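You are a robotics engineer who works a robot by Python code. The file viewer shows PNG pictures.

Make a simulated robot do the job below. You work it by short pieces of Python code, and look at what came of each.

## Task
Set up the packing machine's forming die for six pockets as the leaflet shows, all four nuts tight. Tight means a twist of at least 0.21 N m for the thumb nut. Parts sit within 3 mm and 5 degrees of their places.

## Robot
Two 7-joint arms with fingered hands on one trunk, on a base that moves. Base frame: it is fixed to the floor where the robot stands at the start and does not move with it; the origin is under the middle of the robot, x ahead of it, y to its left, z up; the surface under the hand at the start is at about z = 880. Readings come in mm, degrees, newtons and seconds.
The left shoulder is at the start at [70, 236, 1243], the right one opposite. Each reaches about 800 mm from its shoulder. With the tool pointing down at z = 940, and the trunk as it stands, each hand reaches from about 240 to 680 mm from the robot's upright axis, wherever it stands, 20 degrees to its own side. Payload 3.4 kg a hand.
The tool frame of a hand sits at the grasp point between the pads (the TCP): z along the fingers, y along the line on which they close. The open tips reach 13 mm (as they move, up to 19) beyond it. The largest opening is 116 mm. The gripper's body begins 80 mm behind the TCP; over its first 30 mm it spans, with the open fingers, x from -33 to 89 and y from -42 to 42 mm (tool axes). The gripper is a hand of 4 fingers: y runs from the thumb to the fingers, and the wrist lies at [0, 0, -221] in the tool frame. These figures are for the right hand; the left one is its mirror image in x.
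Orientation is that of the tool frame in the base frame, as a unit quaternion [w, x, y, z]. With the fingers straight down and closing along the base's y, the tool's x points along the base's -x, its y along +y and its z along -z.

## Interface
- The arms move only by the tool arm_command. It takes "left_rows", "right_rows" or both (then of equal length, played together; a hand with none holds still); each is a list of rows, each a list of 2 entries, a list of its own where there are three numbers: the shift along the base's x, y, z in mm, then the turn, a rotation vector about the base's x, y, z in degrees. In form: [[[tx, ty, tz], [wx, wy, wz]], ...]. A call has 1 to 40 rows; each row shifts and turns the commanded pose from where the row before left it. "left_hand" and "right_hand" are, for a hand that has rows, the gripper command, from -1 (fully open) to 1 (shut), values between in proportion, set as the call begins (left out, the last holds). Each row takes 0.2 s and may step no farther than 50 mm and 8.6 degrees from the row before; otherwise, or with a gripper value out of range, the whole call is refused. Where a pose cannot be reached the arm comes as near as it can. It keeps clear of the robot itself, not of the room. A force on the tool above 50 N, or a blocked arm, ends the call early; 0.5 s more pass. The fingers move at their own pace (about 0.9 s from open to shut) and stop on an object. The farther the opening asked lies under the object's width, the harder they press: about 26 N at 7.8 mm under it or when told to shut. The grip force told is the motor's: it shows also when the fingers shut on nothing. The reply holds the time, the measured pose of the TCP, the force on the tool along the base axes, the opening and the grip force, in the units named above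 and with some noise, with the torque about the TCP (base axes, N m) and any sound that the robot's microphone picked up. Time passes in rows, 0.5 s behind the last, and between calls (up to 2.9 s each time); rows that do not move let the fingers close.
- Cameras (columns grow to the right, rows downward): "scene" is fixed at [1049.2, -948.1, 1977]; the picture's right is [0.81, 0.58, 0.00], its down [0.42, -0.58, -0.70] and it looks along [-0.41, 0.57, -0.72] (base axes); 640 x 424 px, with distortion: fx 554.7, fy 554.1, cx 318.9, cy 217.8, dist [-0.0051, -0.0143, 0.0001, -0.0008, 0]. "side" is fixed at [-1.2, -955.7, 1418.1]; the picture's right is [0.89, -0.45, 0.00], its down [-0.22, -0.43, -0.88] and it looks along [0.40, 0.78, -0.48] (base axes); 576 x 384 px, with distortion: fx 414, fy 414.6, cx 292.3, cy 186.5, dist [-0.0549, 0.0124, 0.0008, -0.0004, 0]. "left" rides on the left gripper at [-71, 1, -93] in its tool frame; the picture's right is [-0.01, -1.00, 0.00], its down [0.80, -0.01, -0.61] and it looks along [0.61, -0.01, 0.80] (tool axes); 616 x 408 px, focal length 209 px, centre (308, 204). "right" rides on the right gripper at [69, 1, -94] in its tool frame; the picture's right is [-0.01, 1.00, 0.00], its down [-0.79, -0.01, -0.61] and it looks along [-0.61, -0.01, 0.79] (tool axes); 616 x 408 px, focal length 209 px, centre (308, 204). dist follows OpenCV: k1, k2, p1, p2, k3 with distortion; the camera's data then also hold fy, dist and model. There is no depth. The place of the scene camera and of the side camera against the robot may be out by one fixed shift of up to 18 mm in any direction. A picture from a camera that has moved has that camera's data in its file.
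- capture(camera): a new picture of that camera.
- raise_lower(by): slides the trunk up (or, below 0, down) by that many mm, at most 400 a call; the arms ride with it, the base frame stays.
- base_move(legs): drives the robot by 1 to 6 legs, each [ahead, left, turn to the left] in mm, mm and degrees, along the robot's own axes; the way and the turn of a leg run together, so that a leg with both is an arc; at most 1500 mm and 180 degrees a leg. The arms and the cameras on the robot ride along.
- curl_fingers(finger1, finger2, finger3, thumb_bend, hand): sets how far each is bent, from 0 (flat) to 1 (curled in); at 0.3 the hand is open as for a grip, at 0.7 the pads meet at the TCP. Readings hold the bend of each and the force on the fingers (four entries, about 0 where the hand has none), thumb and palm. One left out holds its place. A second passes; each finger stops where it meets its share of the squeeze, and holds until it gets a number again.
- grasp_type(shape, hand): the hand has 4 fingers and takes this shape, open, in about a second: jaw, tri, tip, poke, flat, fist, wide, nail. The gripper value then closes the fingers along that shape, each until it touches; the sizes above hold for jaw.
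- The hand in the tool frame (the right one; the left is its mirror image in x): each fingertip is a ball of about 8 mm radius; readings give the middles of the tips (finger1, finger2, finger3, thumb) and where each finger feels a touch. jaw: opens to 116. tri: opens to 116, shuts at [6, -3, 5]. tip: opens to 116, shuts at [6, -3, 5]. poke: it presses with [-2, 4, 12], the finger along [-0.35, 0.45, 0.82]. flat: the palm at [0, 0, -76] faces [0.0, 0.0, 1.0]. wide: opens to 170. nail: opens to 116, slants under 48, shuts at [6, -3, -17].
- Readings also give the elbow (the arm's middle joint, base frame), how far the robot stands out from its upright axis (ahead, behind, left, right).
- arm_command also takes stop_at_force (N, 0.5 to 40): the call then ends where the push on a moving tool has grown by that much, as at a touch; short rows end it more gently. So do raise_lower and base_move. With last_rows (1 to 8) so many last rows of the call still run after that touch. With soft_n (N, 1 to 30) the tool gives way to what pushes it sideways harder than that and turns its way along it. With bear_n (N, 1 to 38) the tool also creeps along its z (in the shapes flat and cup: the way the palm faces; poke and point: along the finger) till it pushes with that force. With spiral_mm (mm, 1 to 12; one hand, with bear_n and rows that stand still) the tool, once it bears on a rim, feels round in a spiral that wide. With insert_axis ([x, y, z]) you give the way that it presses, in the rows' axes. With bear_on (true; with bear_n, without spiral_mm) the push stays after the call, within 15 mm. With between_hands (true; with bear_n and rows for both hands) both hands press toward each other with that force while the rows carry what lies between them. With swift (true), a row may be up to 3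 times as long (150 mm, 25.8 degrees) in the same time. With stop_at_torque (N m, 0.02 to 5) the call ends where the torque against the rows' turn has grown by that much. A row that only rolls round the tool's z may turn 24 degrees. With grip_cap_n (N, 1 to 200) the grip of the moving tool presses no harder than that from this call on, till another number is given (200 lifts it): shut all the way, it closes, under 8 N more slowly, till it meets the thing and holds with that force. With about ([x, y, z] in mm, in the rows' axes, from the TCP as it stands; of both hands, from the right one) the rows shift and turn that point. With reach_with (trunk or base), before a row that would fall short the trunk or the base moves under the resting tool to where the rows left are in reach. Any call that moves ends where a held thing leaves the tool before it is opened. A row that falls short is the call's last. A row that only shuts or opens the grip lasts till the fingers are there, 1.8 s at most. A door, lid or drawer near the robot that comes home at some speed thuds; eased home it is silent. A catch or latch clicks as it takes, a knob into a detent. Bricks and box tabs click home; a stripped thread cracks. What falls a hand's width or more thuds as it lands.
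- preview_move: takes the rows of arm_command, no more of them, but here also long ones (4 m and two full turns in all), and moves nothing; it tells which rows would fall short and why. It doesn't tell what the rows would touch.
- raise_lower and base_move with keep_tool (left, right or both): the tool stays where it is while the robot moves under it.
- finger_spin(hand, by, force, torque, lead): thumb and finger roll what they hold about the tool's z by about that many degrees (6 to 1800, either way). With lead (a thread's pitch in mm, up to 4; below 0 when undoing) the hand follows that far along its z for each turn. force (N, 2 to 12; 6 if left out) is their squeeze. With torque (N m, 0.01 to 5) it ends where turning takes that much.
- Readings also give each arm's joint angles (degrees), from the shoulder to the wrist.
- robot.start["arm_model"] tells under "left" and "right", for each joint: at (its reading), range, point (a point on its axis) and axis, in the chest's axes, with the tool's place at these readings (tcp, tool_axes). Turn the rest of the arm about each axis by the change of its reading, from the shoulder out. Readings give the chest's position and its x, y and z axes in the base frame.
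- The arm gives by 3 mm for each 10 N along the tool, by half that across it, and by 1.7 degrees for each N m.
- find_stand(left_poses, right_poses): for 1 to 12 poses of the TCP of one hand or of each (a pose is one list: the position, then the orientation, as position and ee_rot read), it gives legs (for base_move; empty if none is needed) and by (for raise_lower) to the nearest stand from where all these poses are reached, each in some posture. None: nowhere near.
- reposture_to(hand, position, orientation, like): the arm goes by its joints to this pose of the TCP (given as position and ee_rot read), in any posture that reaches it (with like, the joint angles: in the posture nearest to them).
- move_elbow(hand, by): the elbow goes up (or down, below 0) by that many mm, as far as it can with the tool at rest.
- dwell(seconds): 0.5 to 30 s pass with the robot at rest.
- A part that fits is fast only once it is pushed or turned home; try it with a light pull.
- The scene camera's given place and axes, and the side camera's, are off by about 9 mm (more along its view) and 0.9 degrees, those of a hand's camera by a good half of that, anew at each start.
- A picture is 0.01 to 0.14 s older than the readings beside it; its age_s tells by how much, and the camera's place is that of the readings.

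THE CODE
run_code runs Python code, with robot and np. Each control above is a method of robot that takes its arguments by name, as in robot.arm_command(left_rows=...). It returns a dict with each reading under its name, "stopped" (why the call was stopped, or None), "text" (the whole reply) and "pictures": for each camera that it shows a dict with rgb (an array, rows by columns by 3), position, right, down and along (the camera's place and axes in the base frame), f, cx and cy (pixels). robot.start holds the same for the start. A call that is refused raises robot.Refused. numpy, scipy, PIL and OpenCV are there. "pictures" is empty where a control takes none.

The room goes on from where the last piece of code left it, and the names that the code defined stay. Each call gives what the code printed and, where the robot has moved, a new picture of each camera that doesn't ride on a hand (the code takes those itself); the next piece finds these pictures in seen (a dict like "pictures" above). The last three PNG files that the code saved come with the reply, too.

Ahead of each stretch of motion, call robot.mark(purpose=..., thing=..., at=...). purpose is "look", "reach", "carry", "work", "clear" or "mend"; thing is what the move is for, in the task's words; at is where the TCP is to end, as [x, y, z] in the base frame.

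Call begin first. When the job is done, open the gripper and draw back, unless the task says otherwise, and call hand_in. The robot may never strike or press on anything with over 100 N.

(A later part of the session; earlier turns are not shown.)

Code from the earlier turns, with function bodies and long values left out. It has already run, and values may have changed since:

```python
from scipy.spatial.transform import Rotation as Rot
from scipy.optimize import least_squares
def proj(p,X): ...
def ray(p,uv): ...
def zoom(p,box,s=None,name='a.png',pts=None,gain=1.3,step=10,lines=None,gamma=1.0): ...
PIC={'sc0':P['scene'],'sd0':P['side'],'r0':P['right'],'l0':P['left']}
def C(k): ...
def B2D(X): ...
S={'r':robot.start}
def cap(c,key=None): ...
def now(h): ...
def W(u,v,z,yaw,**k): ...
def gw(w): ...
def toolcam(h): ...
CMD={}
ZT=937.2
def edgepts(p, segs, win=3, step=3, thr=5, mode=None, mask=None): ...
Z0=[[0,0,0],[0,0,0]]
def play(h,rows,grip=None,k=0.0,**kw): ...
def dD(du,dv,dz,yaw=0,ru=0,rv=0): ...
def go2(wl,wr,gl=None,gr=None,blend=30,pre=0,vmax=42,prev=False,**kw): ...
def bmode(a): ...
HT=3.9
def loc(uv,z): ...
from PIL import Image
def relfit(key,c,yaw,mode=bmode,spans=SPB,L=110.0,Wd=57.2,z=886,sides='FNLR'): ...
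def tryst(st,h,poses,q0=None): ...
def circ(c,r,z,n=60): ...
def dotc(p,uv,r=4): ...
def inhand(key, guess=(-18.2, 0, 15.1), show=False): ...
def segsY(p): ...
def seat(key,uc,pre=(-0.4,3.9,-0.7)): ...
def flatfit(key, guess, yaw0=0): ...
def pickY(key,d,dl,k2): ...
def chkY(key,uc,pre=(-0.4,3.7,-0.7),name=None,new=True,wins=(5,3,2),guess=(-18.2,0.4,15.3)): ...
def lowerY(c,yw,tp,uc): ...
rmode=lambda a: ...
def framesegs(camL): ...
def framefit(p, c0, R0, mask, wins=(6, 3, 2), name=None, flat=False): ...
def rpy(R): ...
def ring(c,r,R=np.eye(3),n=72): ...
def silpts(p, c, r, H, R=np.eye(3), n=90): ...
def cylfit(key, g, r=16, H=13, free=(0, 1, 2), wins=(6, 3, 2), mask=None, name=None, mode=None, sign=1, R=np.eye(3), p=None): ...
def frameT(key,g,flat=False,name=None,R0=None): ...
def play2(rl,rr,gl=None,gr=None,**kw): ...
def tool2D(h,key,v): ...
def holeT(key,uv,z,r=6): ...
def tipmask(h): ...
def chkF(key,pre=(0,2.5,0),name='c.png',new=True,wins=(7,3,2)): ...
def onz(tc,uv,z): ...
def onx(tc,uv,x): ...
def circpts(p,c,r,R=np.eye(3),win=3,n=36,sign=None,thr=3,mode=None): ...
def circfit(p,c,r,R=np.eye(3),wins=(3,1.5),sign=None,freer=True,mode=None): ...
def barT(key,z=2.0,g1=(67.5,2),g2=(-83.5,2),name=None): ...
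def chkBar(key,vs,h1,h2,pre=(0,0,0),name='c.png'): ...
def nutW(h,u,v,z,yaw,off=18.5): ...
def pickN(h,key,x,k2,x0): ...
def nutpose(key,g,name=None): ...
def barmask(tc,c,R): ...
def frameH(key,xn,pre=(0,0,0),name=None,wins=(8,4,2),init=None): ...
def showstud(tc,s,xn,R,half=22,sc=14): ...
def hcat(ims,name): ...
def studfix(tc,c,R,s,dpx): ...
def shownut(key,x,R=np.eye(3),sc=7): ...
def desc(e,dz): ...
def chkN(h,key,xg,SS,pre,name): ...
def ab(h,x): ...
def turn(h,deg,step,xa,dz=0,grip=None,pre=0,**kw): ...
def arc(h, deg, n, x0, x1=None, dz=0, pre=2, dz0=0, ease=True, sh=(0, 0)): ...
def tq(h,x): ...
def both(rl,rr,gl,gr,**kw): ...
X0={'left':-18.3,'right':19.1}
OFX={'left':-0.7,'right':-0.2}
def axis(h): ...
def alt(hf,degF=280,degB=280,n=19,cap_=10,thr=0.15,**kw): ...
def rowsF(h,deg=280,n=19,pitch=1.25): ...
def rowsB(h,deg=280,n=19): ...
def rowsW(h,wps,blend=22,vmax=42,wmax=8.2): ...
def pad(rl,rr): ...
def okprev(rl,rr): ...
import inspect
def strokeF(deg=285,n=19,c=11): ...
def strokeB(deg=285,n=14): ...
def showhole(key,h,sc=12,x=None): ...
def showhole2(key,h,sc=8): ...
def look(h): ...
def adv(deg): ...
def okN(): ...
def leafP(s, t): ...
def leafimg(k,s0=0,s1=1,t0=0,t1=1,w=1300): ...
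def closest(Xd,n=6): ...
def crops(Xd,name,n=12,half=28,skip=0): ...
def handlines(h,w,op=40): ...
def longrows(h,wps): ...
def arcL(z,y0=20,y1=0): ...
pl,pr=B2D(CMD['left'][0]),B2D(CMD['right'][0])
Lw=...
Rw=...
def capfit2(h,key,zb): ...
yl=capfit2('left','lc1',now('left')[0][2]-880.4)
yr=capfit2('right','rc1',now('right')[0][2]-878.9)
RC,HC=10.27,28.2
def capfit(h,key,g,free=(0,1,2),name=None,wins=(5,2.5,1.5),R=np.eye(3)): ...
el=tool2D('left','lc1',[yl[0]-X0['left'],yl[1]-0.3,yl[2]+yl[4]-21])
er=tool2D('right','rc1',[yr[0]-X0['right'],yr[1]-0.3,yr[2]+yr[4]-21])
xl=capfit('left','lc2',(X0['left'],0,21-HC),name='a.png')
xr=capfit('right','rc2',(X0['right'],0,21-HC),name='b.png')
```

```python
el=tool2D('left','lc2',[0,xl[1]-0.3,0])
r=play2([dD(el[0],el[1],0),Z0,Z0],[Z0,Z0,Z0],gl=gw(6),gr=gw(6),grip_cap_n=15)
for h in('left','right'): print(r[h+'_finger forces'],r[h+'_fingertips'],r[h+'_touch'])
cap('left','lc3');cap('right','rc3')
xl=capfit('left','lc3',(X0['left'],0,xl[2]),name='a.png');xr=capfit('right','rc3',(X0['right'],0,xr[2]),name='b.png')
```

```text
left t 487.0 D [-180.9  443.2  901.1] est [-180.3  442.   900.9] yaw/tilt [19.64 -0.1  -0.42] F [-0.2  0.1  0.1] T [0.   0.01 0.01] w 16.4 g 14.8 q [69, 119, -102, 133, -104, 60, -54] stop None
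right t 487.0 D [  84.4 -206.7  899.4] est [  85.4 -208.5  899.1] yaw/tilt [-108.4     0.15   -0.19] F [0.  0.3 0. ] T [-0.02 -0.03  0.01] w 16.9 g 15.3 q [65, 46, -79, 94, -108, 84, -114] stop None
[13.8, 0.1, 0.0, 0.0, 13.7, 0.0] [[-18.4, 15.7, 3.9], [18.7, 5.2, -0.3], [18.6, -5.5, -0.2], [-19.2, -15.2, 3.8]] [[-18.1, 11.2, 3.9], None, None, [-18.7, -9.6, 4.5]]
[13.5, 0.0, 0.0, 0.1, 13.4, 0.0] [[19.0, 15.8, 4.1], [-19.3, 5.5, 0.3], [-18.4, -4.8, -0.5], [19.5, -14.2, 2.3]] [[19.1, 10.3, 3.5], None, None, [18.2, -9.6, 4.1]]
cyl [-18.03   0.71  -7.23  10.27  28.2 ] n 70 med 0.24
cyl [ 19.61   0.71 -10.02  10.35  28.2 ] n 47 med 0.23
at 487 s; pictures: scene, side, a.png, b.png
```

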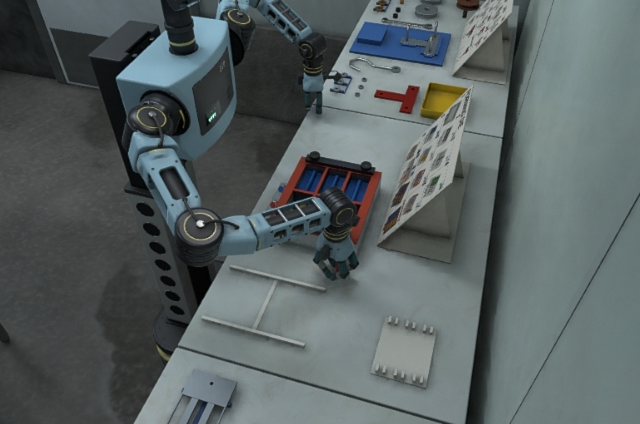

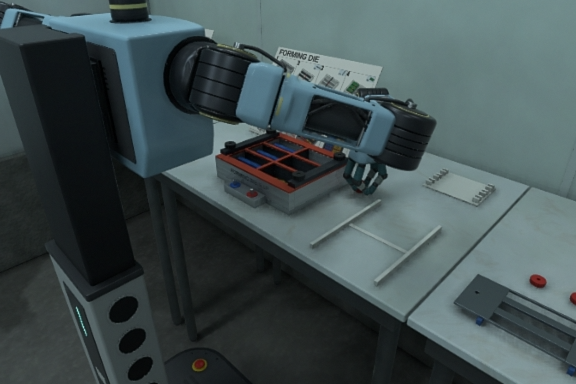

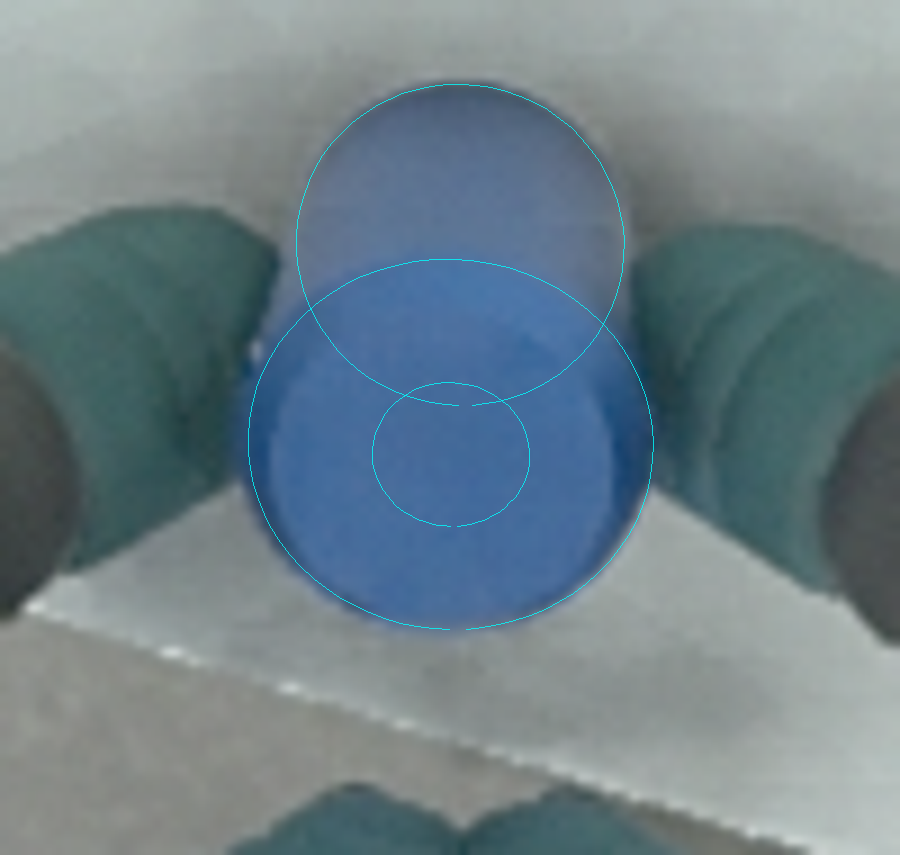

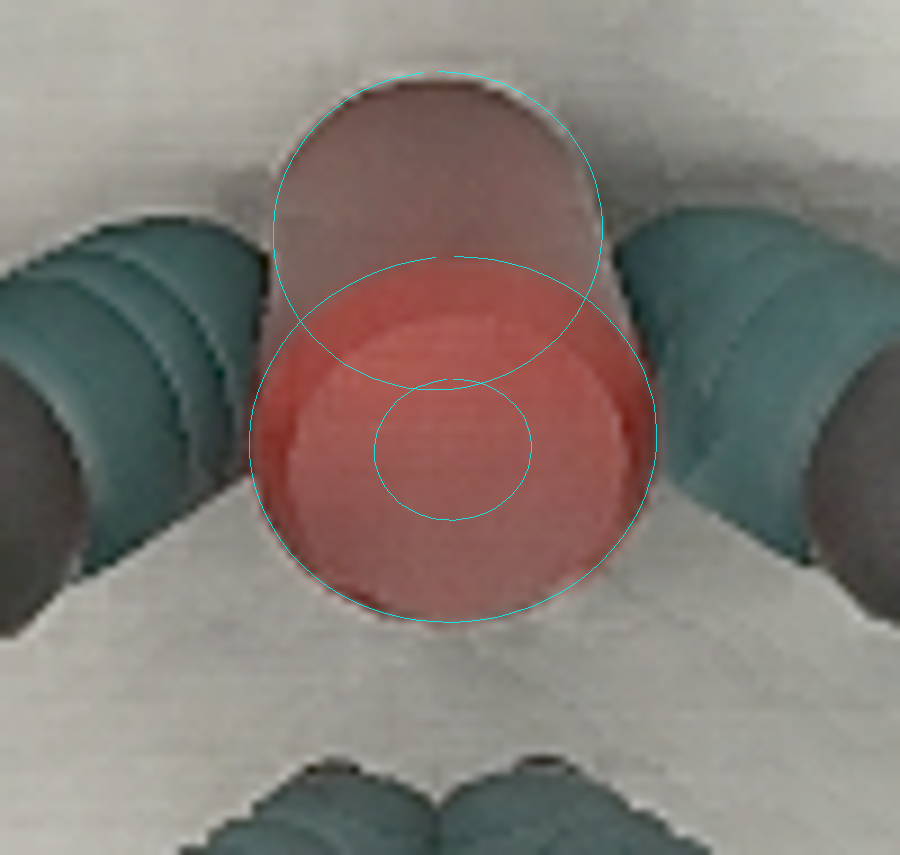

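```python
pl,pr=B2D(CMD['left'][0]),B2D(CMD['right'][0])
Lw=[W(pl[0],pl[1],955,19.6),W(*nutW('left',-75,375,1000,16)),W(*nutW('left',-35,250,1005,10))]
Rw=[W(pr[0],pr[1]-1,1005,-108.4),W(*nutW('right',-141,-36,1005,180)),W(*nutW('right',-141,-33.6,968,180))]
robot.mark(purpose="carry",thing="red cap (and blue cap)",at=[float(x) for x in Rw[-1][0]])
r=go2(Lw,Rw,blend=26)
cap('left','lc4');cap('right','rc4')
for h in('left','right'): print(r[h+'_finger forces'])
zoom(C('rc4'),(208,20,408,200),6,'a.png',step=0,gamma=0.6);zoom(C('lc4'),(208,20,408,200),5,'b.png',step=0,gamma=0.6)
```

```text
left t 490.6 D [ -51.8  247.3 1005.7] est [ -52.8  247.  1005.2] yaw/tilt [ 9.7  -0.01 -0.  ] F [ 0.9 -0.2  0.9] T [-0.02  0.01 -0.04] w 16.1 g 14.7 q [76, 73, -80, 134, -95, 91, -21] stop None
right t 490.6 D [-159.3  -32.3  966.1] est [-159.4  -33.2  967.4] yaw/tilt [-179.74   -0.18   -0.02] F [ 0.  -0.5 -0.3] T [-0.   -0.01  0.  ] w 16.7 g 14.5 q [72, 26, -90, 136, -107, 96, 19] stop None
[14.0, 0.0, 0.0, 0.0, 14.0, 0.1]
[14.0, 0.0, 0.0, 0.0, 13.8, 0.0]
at 491 s; pictures: scene, side, a.png, b.png
```

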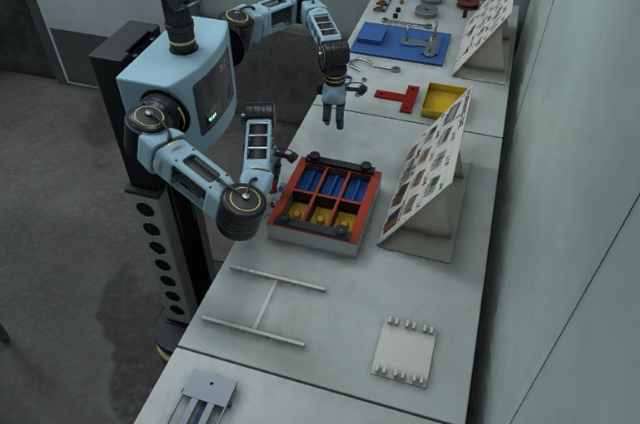

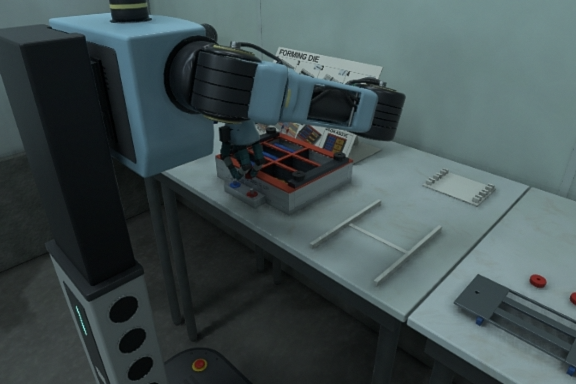

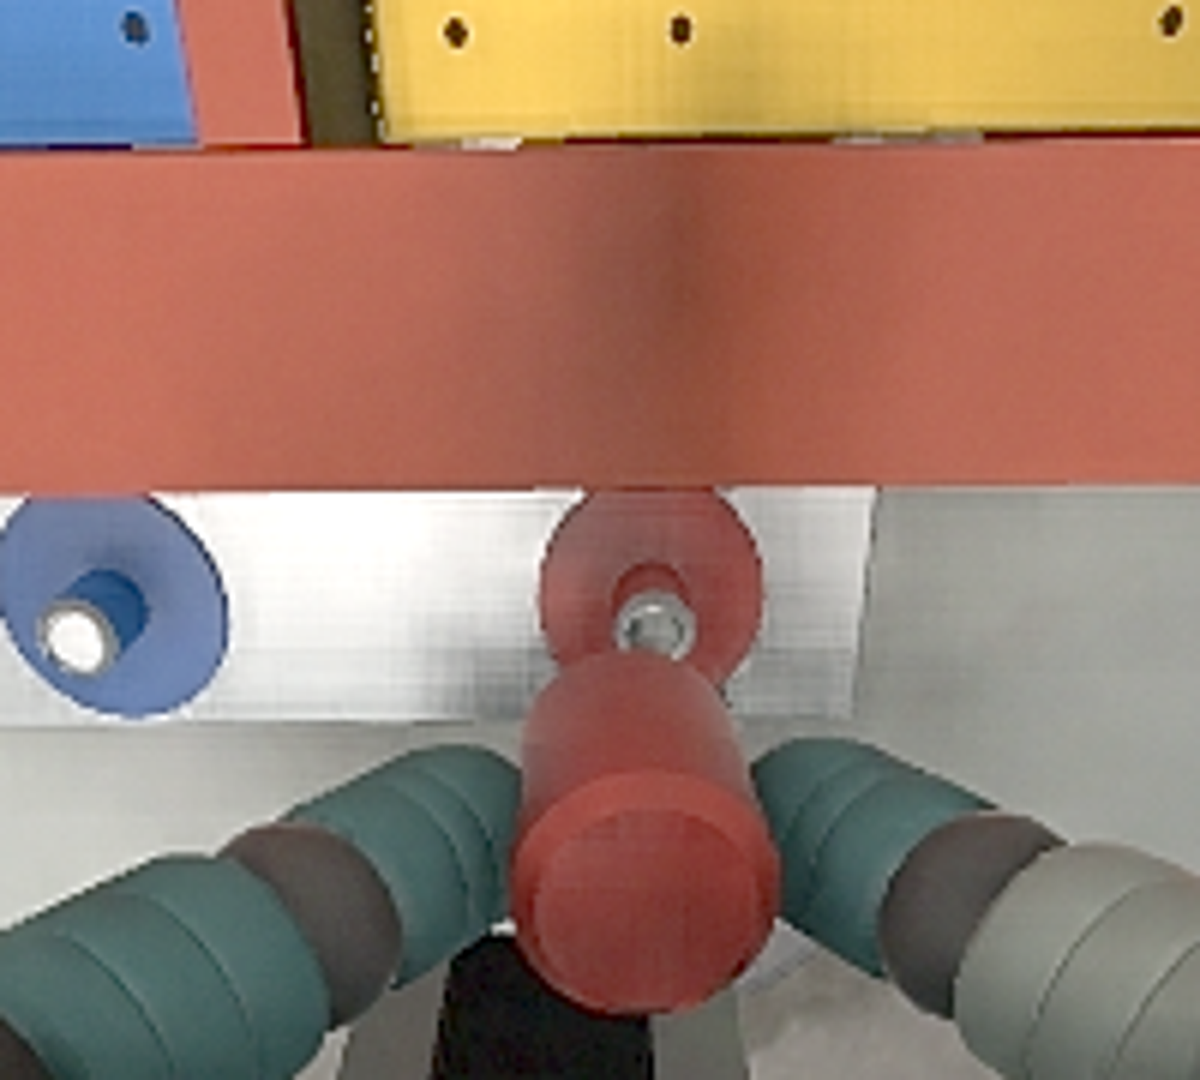

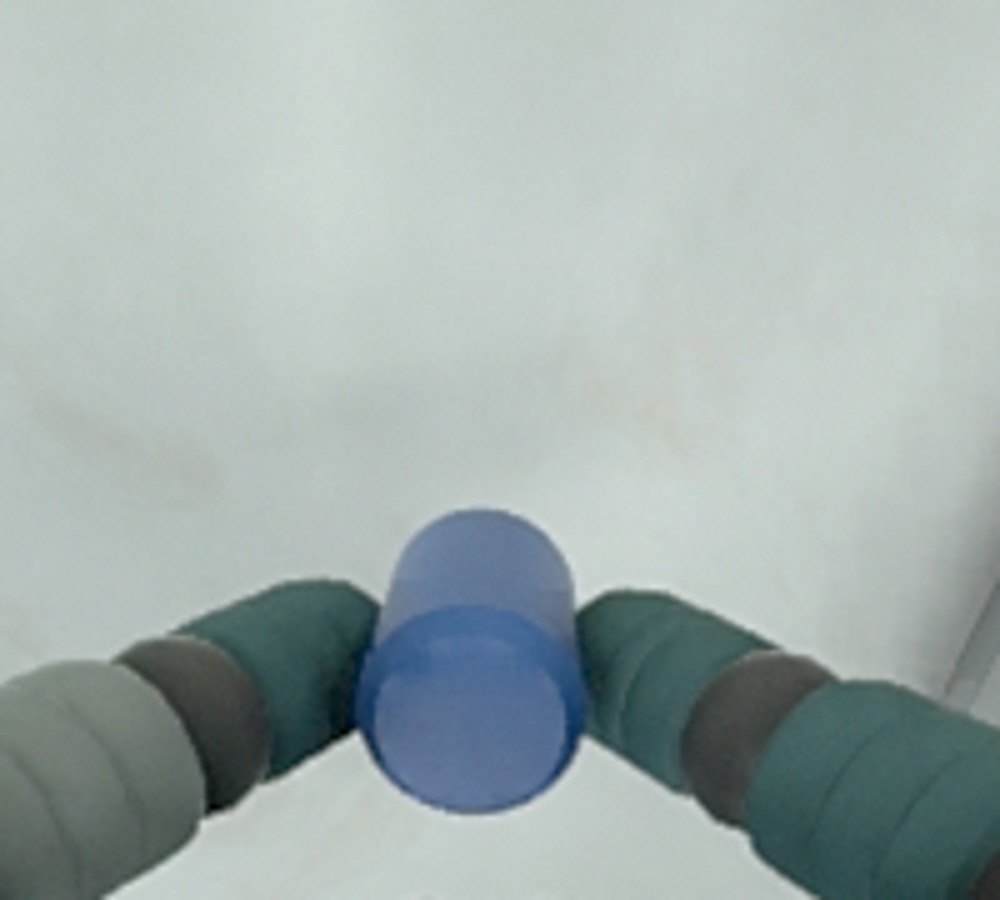

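```python
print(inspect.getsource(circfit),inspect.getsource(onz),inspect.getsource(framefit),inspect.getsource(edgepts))
FH={}
for k,xn in(('rc4',np.array([19.1,0.6,-8.4])),('rn150',np.array([18.8,0.4,2.0])),('rn146',np.array([19.4,0.5,0.8]))):
    FH[k]=frameH(k,xn,name={'rc4':'a.png','rn150':'b.png'}.get(k))
```

```text
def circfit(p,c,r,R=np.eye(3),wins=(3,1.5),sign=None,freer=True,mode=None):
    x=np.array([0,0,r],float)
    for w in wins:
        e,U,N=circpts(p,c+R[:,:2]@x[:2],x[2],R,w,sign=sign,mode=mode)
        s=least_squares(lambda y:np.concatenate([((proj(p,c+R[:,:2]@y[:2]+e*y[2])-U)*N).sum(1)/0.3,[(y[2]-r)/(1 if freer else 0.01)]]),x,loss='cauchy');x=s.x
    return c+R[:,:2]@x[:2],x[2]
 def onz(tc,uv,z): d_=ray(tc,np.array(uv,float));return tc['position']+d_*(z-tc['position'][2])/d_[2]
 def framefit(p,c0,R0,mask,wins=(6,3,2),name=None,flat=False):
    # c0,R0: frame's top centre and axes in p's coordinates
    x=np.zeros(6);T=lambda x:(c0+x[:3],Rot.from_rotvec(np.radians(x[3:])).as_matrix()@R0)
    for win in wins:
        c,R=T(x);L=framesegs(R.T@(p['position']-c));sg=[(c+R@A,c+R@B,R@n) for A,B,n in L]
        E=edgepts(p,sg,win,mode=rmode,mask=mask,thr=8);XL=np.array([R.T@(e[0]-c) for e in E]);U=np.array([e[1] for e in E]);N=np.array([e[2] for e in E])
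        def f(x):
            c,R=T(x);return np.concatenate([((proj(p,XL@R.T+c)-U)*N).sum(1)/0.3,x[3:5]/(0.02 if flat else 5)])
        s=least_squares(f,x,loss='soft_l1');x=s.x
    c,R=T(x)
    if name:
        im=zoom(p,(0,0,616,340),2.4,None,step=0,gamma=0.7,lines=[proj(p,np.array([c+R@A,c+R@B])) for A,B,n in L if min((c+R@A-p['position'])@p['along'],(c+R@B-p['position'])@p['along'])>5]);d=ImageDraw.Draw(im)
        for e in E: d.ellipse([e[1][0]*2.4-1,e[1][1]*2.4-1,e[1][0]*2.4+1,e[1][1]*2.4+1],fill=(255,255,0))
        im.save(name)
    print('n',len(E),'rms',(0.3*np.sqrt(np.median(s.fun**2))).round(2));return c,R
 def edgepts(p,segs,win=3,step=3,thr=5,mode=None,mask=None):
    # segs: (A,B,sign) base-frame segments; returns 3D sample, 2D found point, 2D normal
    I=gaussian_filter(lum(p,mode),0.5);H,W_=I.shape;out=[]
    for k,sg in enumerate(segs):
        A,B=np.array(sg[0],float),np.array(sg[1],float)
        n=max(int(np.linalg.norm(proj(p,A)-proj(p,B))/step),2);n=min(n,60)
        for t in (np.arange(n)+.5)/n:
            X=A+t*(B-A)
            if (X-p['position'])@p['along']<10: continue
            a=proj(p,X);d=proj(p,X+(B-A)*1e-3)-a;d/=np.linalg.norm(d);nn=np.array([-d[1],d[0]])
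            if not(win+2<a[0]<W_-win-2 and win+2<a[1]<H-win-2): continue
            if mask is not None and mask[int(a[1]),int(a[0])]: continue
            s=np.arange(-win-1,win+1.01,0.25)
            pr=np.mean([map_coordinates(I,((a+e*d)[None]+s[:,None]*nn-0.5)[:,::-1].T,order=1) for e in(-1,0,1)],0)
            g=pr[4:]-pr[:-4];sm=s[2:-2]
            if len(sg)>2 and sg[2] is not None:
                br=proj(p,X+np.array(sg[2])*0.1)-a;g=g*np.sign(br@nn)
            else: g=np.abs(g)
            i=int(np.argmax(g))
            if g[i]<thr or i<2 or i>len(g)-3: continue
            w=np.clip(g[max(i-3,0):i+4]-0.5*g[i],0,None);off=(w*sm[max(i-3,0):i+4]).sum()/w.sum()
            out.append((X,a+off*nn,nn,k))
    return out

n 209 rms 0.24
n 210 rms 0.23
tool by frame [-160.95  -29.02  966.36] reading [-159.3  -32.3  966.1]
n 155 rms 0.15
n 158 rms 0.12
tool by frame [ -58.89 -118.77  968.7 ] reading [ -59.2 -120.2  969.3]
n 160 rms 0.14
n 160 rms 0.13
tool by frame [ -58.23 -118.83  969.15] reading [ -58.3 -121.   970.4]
at 491 s; pictures: a.png, b.png
```

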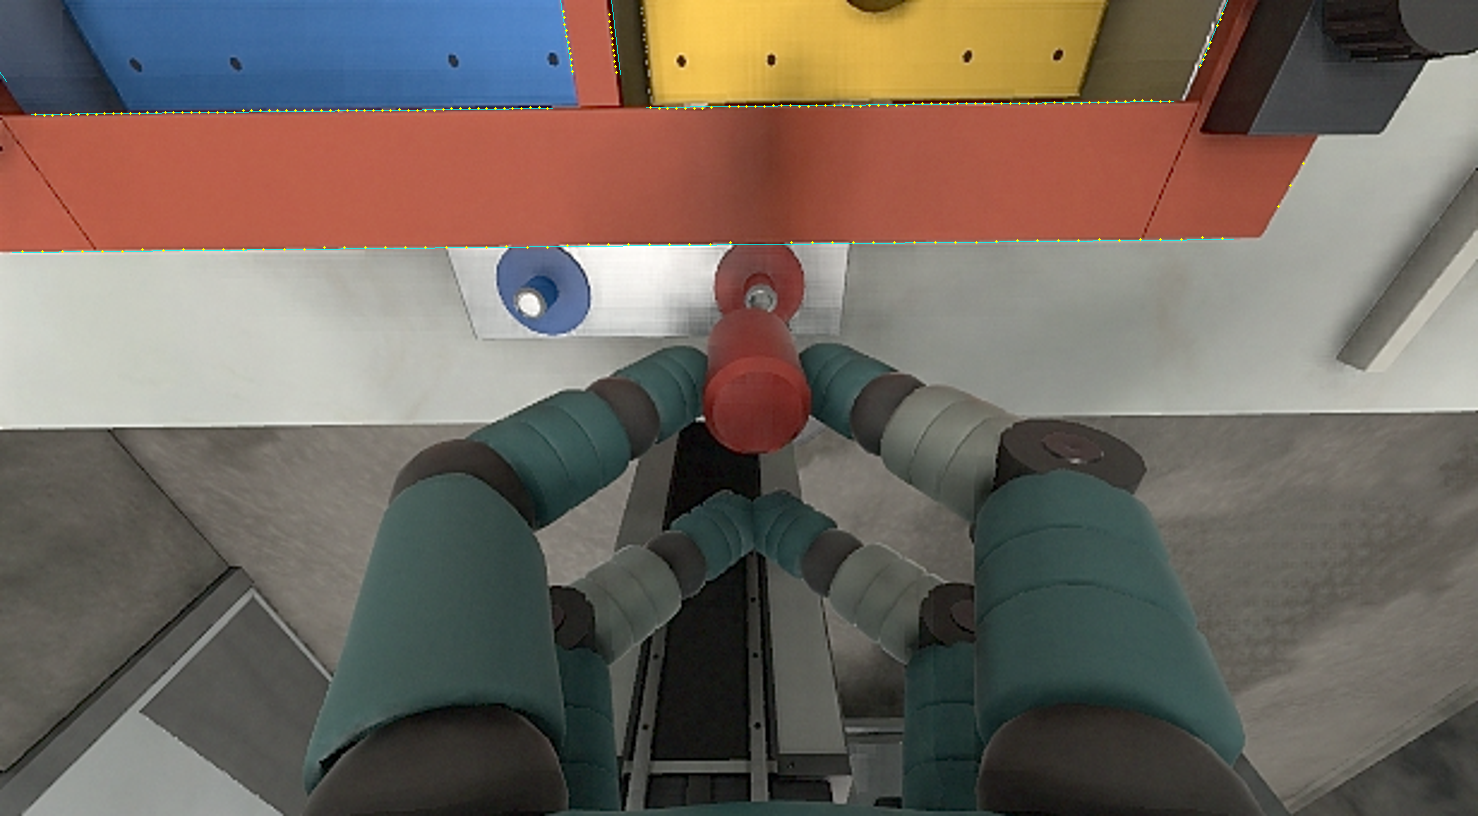

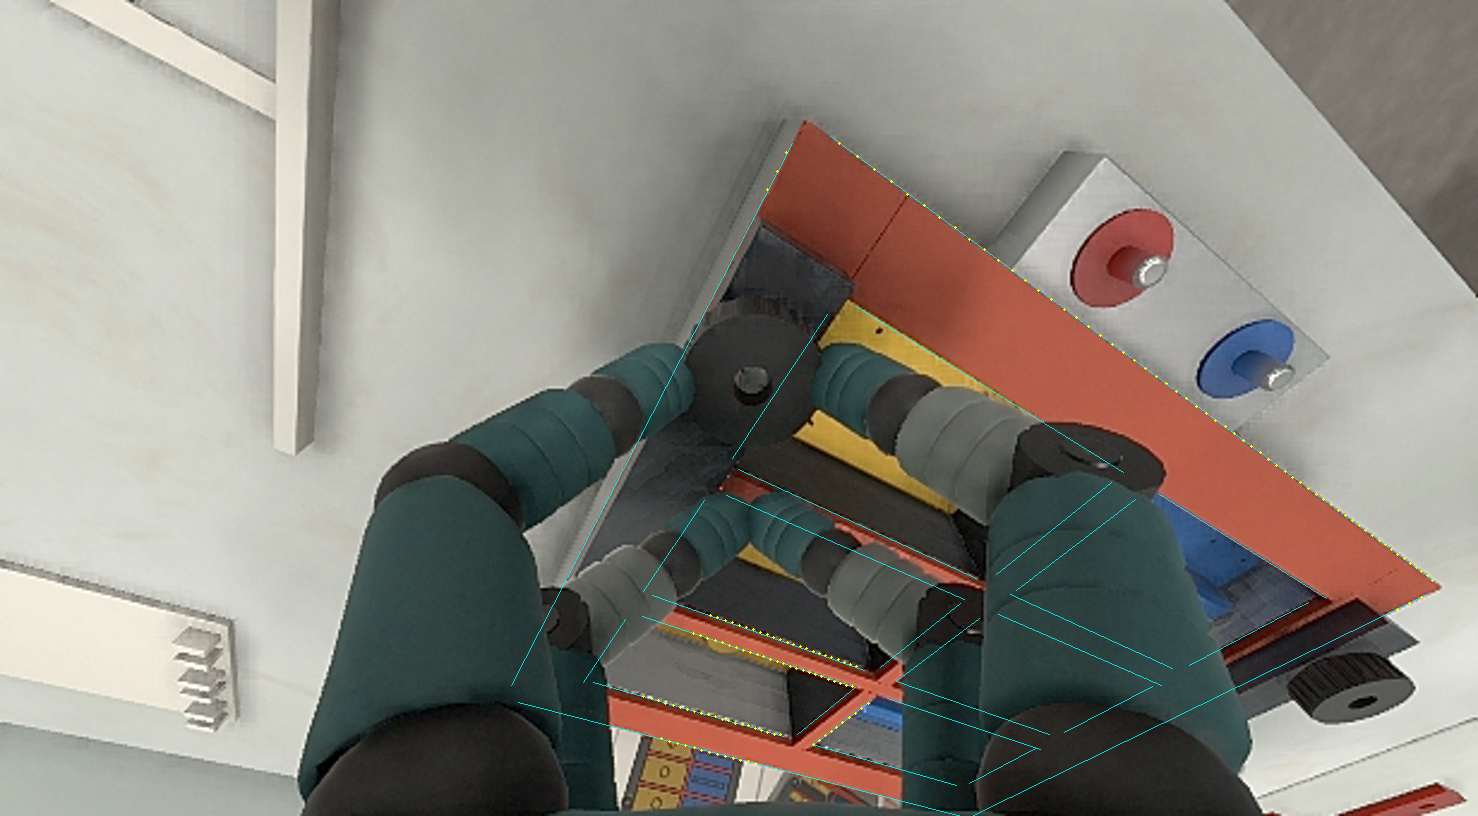

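```python
def camD(k):
    tc,c,R=FH[k];o=np.array([0,0,ZT+4.]);p=dict(tc)
    p['position']=R.T@(tc['position']-c)+o
    for a in('right','down','along'): p[a]=R.T@tc[a]
    return p
def ringfit(keys,g,mode,sign,wins=(4,2,1.2),masks={},free=(0,1,2,3),thr=4):
    x=np.array(g,float);free=list(free);t=np.radians(np.arange(0,360,10.));e=np.c_[np.cos(t),np.sin(t),0*t];tg=np.c_[-np.sin(t),np.cos(t),0*t]
    for w in wins:
        D=[]
        for k in keys:
            p=camD(k);X=x[:3]+e*x[3]
            E=edgepts(p,[(X[i]-tg[i]*.2,X[i]+tg[i]*.2,None if sign is None else sign*e[i]) for i in range(len(t))],w,mode=mode,mask=masks.get(k),thr=thr)
            D.append((p,np.array([q[3] for q in E]),np.array([q[1] for q in E]),np.array([q[2] for q in E])))
        def f(y):
            z=x.copy();z[free]=y;return np.concatenate([((proj(p,z[:3]+e[K]*z[3])-U)*N).sum(1)/0.3 for p,K,U,N in D])
        s=least_squares(f,x[free],loss='cauchy');x[free]=s.x
    print('ring',x.round(2),'med',(0.3*np.median(np.abs(s.fun))).round(2),[len(d[1])//2 for d in D]);return x
def cring(x): 
    t=np.linspace(0,2*np.pi,40);return np.array(x[:3])+x[3]*np.c_[np.cos(t),np.sin(t),0*t]
def showrings(k,Xs,half=26,sc=11):
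    p=camD(k);uv=proj(p,np.array(Xs[0][:3]));return zoom(p,(int(uv[0])-half,int(uv[1])-half,int(uv[0])+half,int(uv[1])+half),sc,None,step=0,gamma=0.7,lines=[proj(p,cring(x)) for x in Xs])
from numpy.linalg import lstsq
def tri(obs):
    A=np.zeros((3,3));b=np.zeros(3)
    for k,uv in obs:
        p=camD(k);d=ray(p,np.array(uv,float));d/=np.linalg.norm(d);M=np.eye(3)-np.outer(d,d);A+=M;b+=M@p['position']
    X=np.linalg.solve(A,b);print(X.round(2),[(proj(camD(k),X)-uv).round(2) for k,uv in obs]);return X
tR=tri([('rc4',(208+656/6,20+631/6)),('rn150',(1154/2.4,273/2.4))])
tB=tri([('rc4',(208+75/6,20+642/6)),('rn150',(1280/2.4,379/2.4))])
dR=ringfit(['rc4','rn150','rn146'],[tR[0],tR[1],tR[2]-15,14],rmode,-1)
dB=ringfit(['rc4','rn150','rn146'],[tB[0],tB[1],tB[2]-15,14],bmode,-1)
hcat([showrings(k,[dR,[*tR,3.3],[tR[0],tR[1],tR[2]-1.2,4.5]]) for k in('rc4','rn150')],'a.png')
hcat([showrings(k,[dB,[*tB,3.3],[tB[0],tB[1],tB[2]-1.2,4.5]]) for k in('rc4','rn150')],'b.png')
```

```text
[-139.71  -32.77  915.38] [array([-0.07,  0.54]), array([-0.59,  0.38])]
[-140.11   34.11  914.55] [array([ 0.  , -0.13]), array([ 0.15, -0.06])]
ring [-140.02  -32.66  901.24   13.94] med 0.08 [21, 33, 33]
ring [-140.19   34.11  900.79   14.04] med 0.18 [33, 33, 33]
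at 491 s; pictures: a.png, b.png
```

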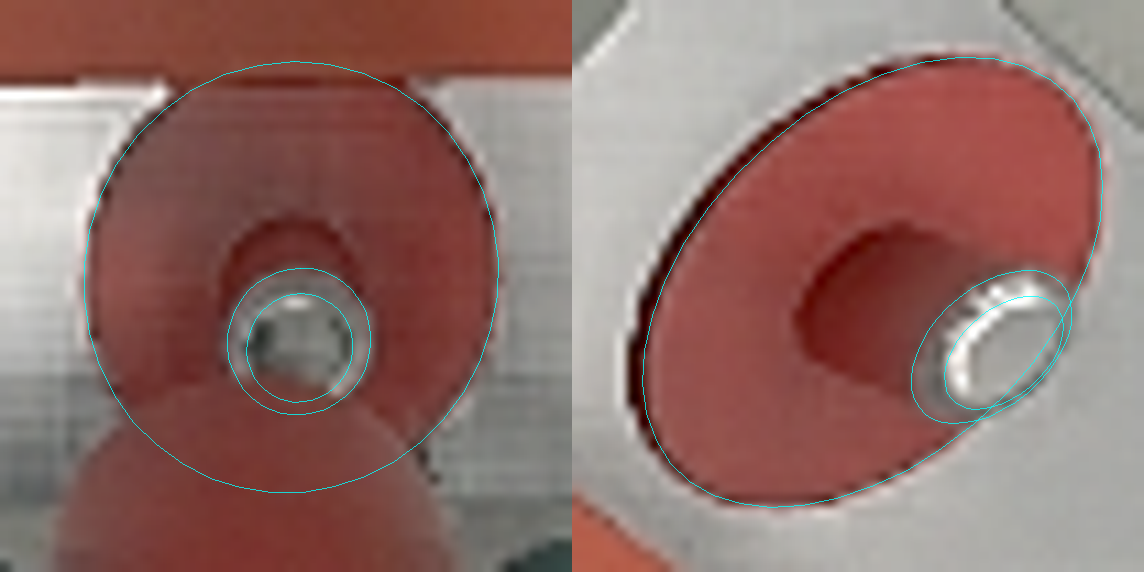

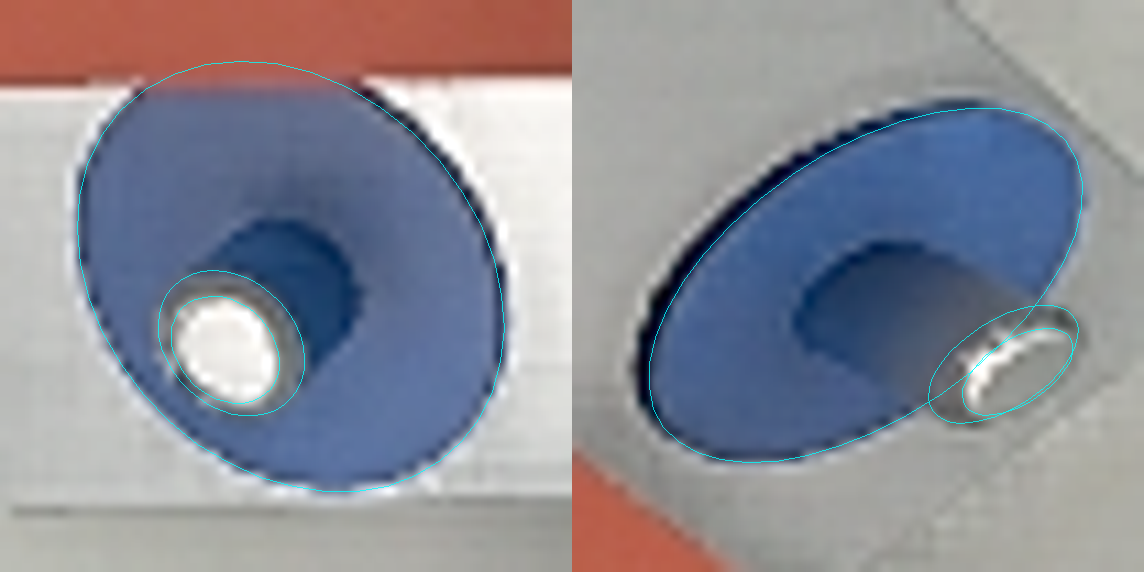

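```python
def capmodel(y,h):
    # y: cx,cy,cz (middle at pinch height), tilt about x, tilt about y (deg)
    R=Rot.from_rotvec(np.radians([y[3],y[4],0])).as_matrix();return np.array(y[:3])-R[:,2]*13,R
def capdraw(key,y,sc=9):
    h=PIC[key]['cam'];tc=toolcam(h);tc['rgb']=PIC[key]['rgb'];t,R=capmodel(y,h);uv=proj(tc,np.array(y[:3]));x0,y0=int(uv[0])-32,int(uv[1])-32
    r=RC
    return zoom(tc,(x0,y0,x0+64,y0+76),sc,None,step=0,gamma=0.6,gain=1.4,lines=[proj(tc,ring(t,r,R)),proj(tc,ring(t+R[:,2]*HC,r,R)),proj(tc,ring(t-R[:,2]*HT,RT,R))])
def capedges(key,y,win,mask,which=('sil','top')):
    h=PIC[key]['cam'];tc=toolcam(h);tc['rgb']=PIC[key]['rgb'];t,R=capmodel(y,h);out=[]
    th=np.radians(np.arange(0,360,8.));e=np.c_[np.cos(th),np.sin(th),0*th];tg=np.c_[-np.sin(th),np.cos(th),0*th]
    cam=R.T@(tc['position']-t);face=(e[:,:2]@cam[:2])>RC
    # outer silhouette: bottom ring on the camera side, upper ring on the far side
    L=[np.r_[e[i,:2]*RC,HC if face[i] else 0] for i in range(len(th))]
    for grp,pts,m in(('sil',L,mask),('top',[np.r_[e[i,:2]*RT,-HT] for i in range(len(th))],None),('cham',[np.r_[e[i,:2]*RC,0] for i in range(len(th))],None)):
        if grp not in which: continue
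        idx=[i for i in range(len(th)) if grp=='sil' or (e[i,:2]@cam[:2])/np.linalg.norm(cam[:2])>(-0.1 if grp=='top' else 0.45)]
        E=edgepts(tc,[(t+R@(pts[i]-tg[i]*.2),t+R@(pts[i]+tg[i]*.2),None) for i in idx],win,mask=m,thr=2.0)
        out+=[(pts[idx[q[3]]],q[1],q[2],grp) for q in E]
    return tc,out
def cappose(key,y0,which=('sil','top'),wins=(2.5,1.5,1.0),pz=0.3,mask=None):
    y=np.array(y0,float);h=PIC[key]['cam']
    for w in wins:
        tc,E=capedges(key,y,w,tipmask(h) if mask is None else mask,which);P=np.array([q[0] for q in E]);U=np.array([q[1] for q in E]);N=np.array([q[2] for q in E])
        def f(z):
            t,R=capmodel(z,h);return np.r_[((proj(tc,t+P@R.T)-U)*N).sum(1)/0.3,(z[2]-y0[2])/pz*3]
        s=least_squares(f,y,loss='cauchy');y=s.x
    t,R=capmodel(y,h);print(key,'cap',y.round(2),'mouth',(t+R[:,2]*HC).round(2),'n',len(E)//2,'med',(0.3*np.median(np.abs(s.fun))).round(2));return y
HT,RT=1.8,8.45
Y={}
for k in('rc2','rc3','rc4'): Y[k]=cappose(k,[19.1,0.6,5.2,0,0])
for k in('lc2','lc3','lc4'): Y[k]=cappose(k,[-18.4,1.7 if k=='lc2' else 0.8,5.8,0,0])
hcat([capdraw(k,Y[k],8) for k in('rc2','rc3','rc4')],'a.png');hcat([capdraw(k,Y[k],8) for k in('lc2','lc3','lc4')],'b.png')
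```

```text
rc2 cap [19.4   0.64  3.89  0.23  0.32] mouth [19.48  0.57 19.09] n 60 med 0.08
rc3 cap [19.38  0.55  2.82  1.38  0.07] mouth [19.4   0.18 18.02] n 58 med 0.07
rc4 cap [19.63  0.54  2.81  1.19  0.34] mouth [19.72  0.23 18.  ] n 50 med 0.1
lc2 cap [-18.78   1.73   5.36  -0.61  -0.29] mouth [-18.85   1.89  20.56] n 46 med 0.06
lc3 cap [-18.68   0.83   4.28   1.05  -0.21] mouth [-18.74   0.56  19.48] n 53 med 0.06
lc4 cap [-18.7    0.82   4.6    1.15  -0.03] mouth [-18.71   0.51  19.8 ] n 53 med 0.04
at 491 s; pictures: a.png, b.png
```

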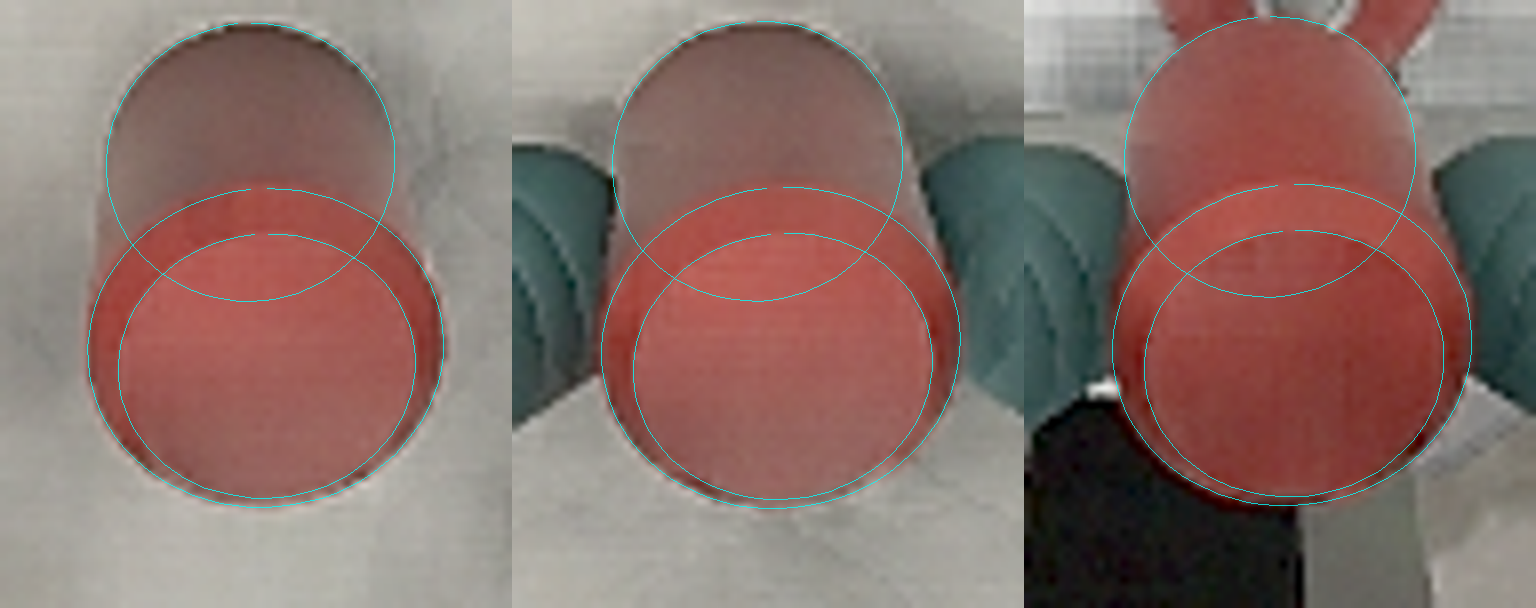

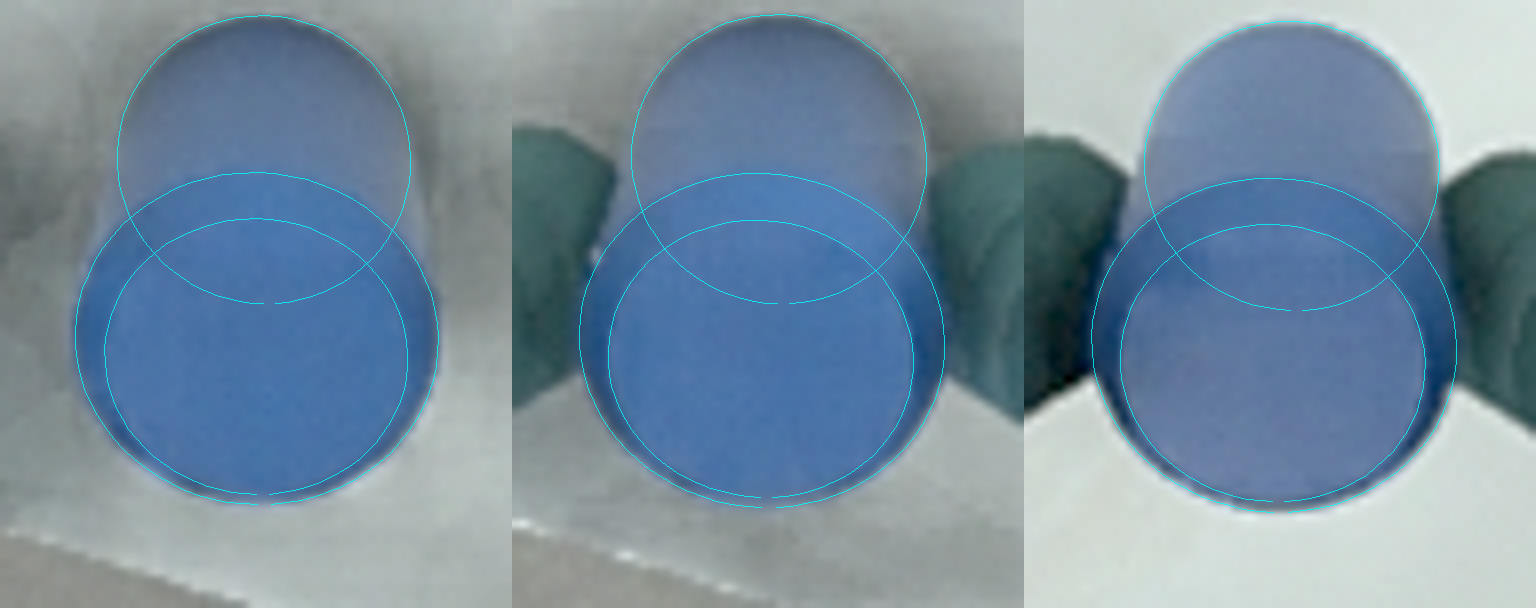

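```python
NIP={'right':np.array([-140.0,-32.7,915.0]),'left':np.array([-140.15,34.1,915.0])}
MOUTH={'right':np.array([19.3,0.23,19.0]),'left':np.array([-18.45,0.5,20.3])}
def niperr(h,k):
    tc,c,R=FH[k];m=R.T@(MOUTH[h]-c)+[0,0,ZT+4];e=NIP[h]-m
    print('mouth in die frame',m.round(2),'to go',e.round(2),'tool axes tilt',np.degrees(R[2,:2]).round(2));return e
e=niperr('right','rc4')
r=play('right',desc(e,e[2]+5.5))
cap('right','rc5');FH['rc5']=frameH('rc5',np.array([19.1,0.6,-8.4]),name='a.png');e=niperr('right','rc5')
def shownip(k,h):
    N=NIP[h];o=NIP['left' if h=='right' else 'right']
    hcat([showrings(k,[[N[0],N[1],901,14],[N[0],N[1],901,4.5],[N[0],N[1],914,4.5]],half=36,sc=10),showrings(k,[[o[0],o[1],901,14],[o[0],o[1],901,4.5],[o[0],o[1],914,4.5],[o[0],o[1],915,3.3]],half=36,sc=10)],'b.png')
shownip('rc5','right')
```

```text
mouth in die frame [-141.72  -29.08  947.29] to go [  1.72  -3.62 -32.29] tool axes tilt [-0.19  0.32]
right t 491.7 D [-157.7  -36.3  940.7] est [-157.7  -36.8  940.6] yaw/tilt [-179.83    0.14    0.13] F [0.8 0.2 1.3] T [0.   0.01 0.02] w 16.7 g 14.9 q [70, 27, -94, 135, -112, 93, 18] stop None
n 165 rms 0.18
n 164 rms 0.18
tool by frame [-159.71  -34.23  941.25] reading [-157.7  -36.3  940.7]
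mouth in die frame [-140.36  -34.35  922.3 ] to go [ 0.36  1.65 -7.3 ] tool axes tilt [0.14 0.12]
at 492 s; pictures: scene, side, a.png, b.png
```

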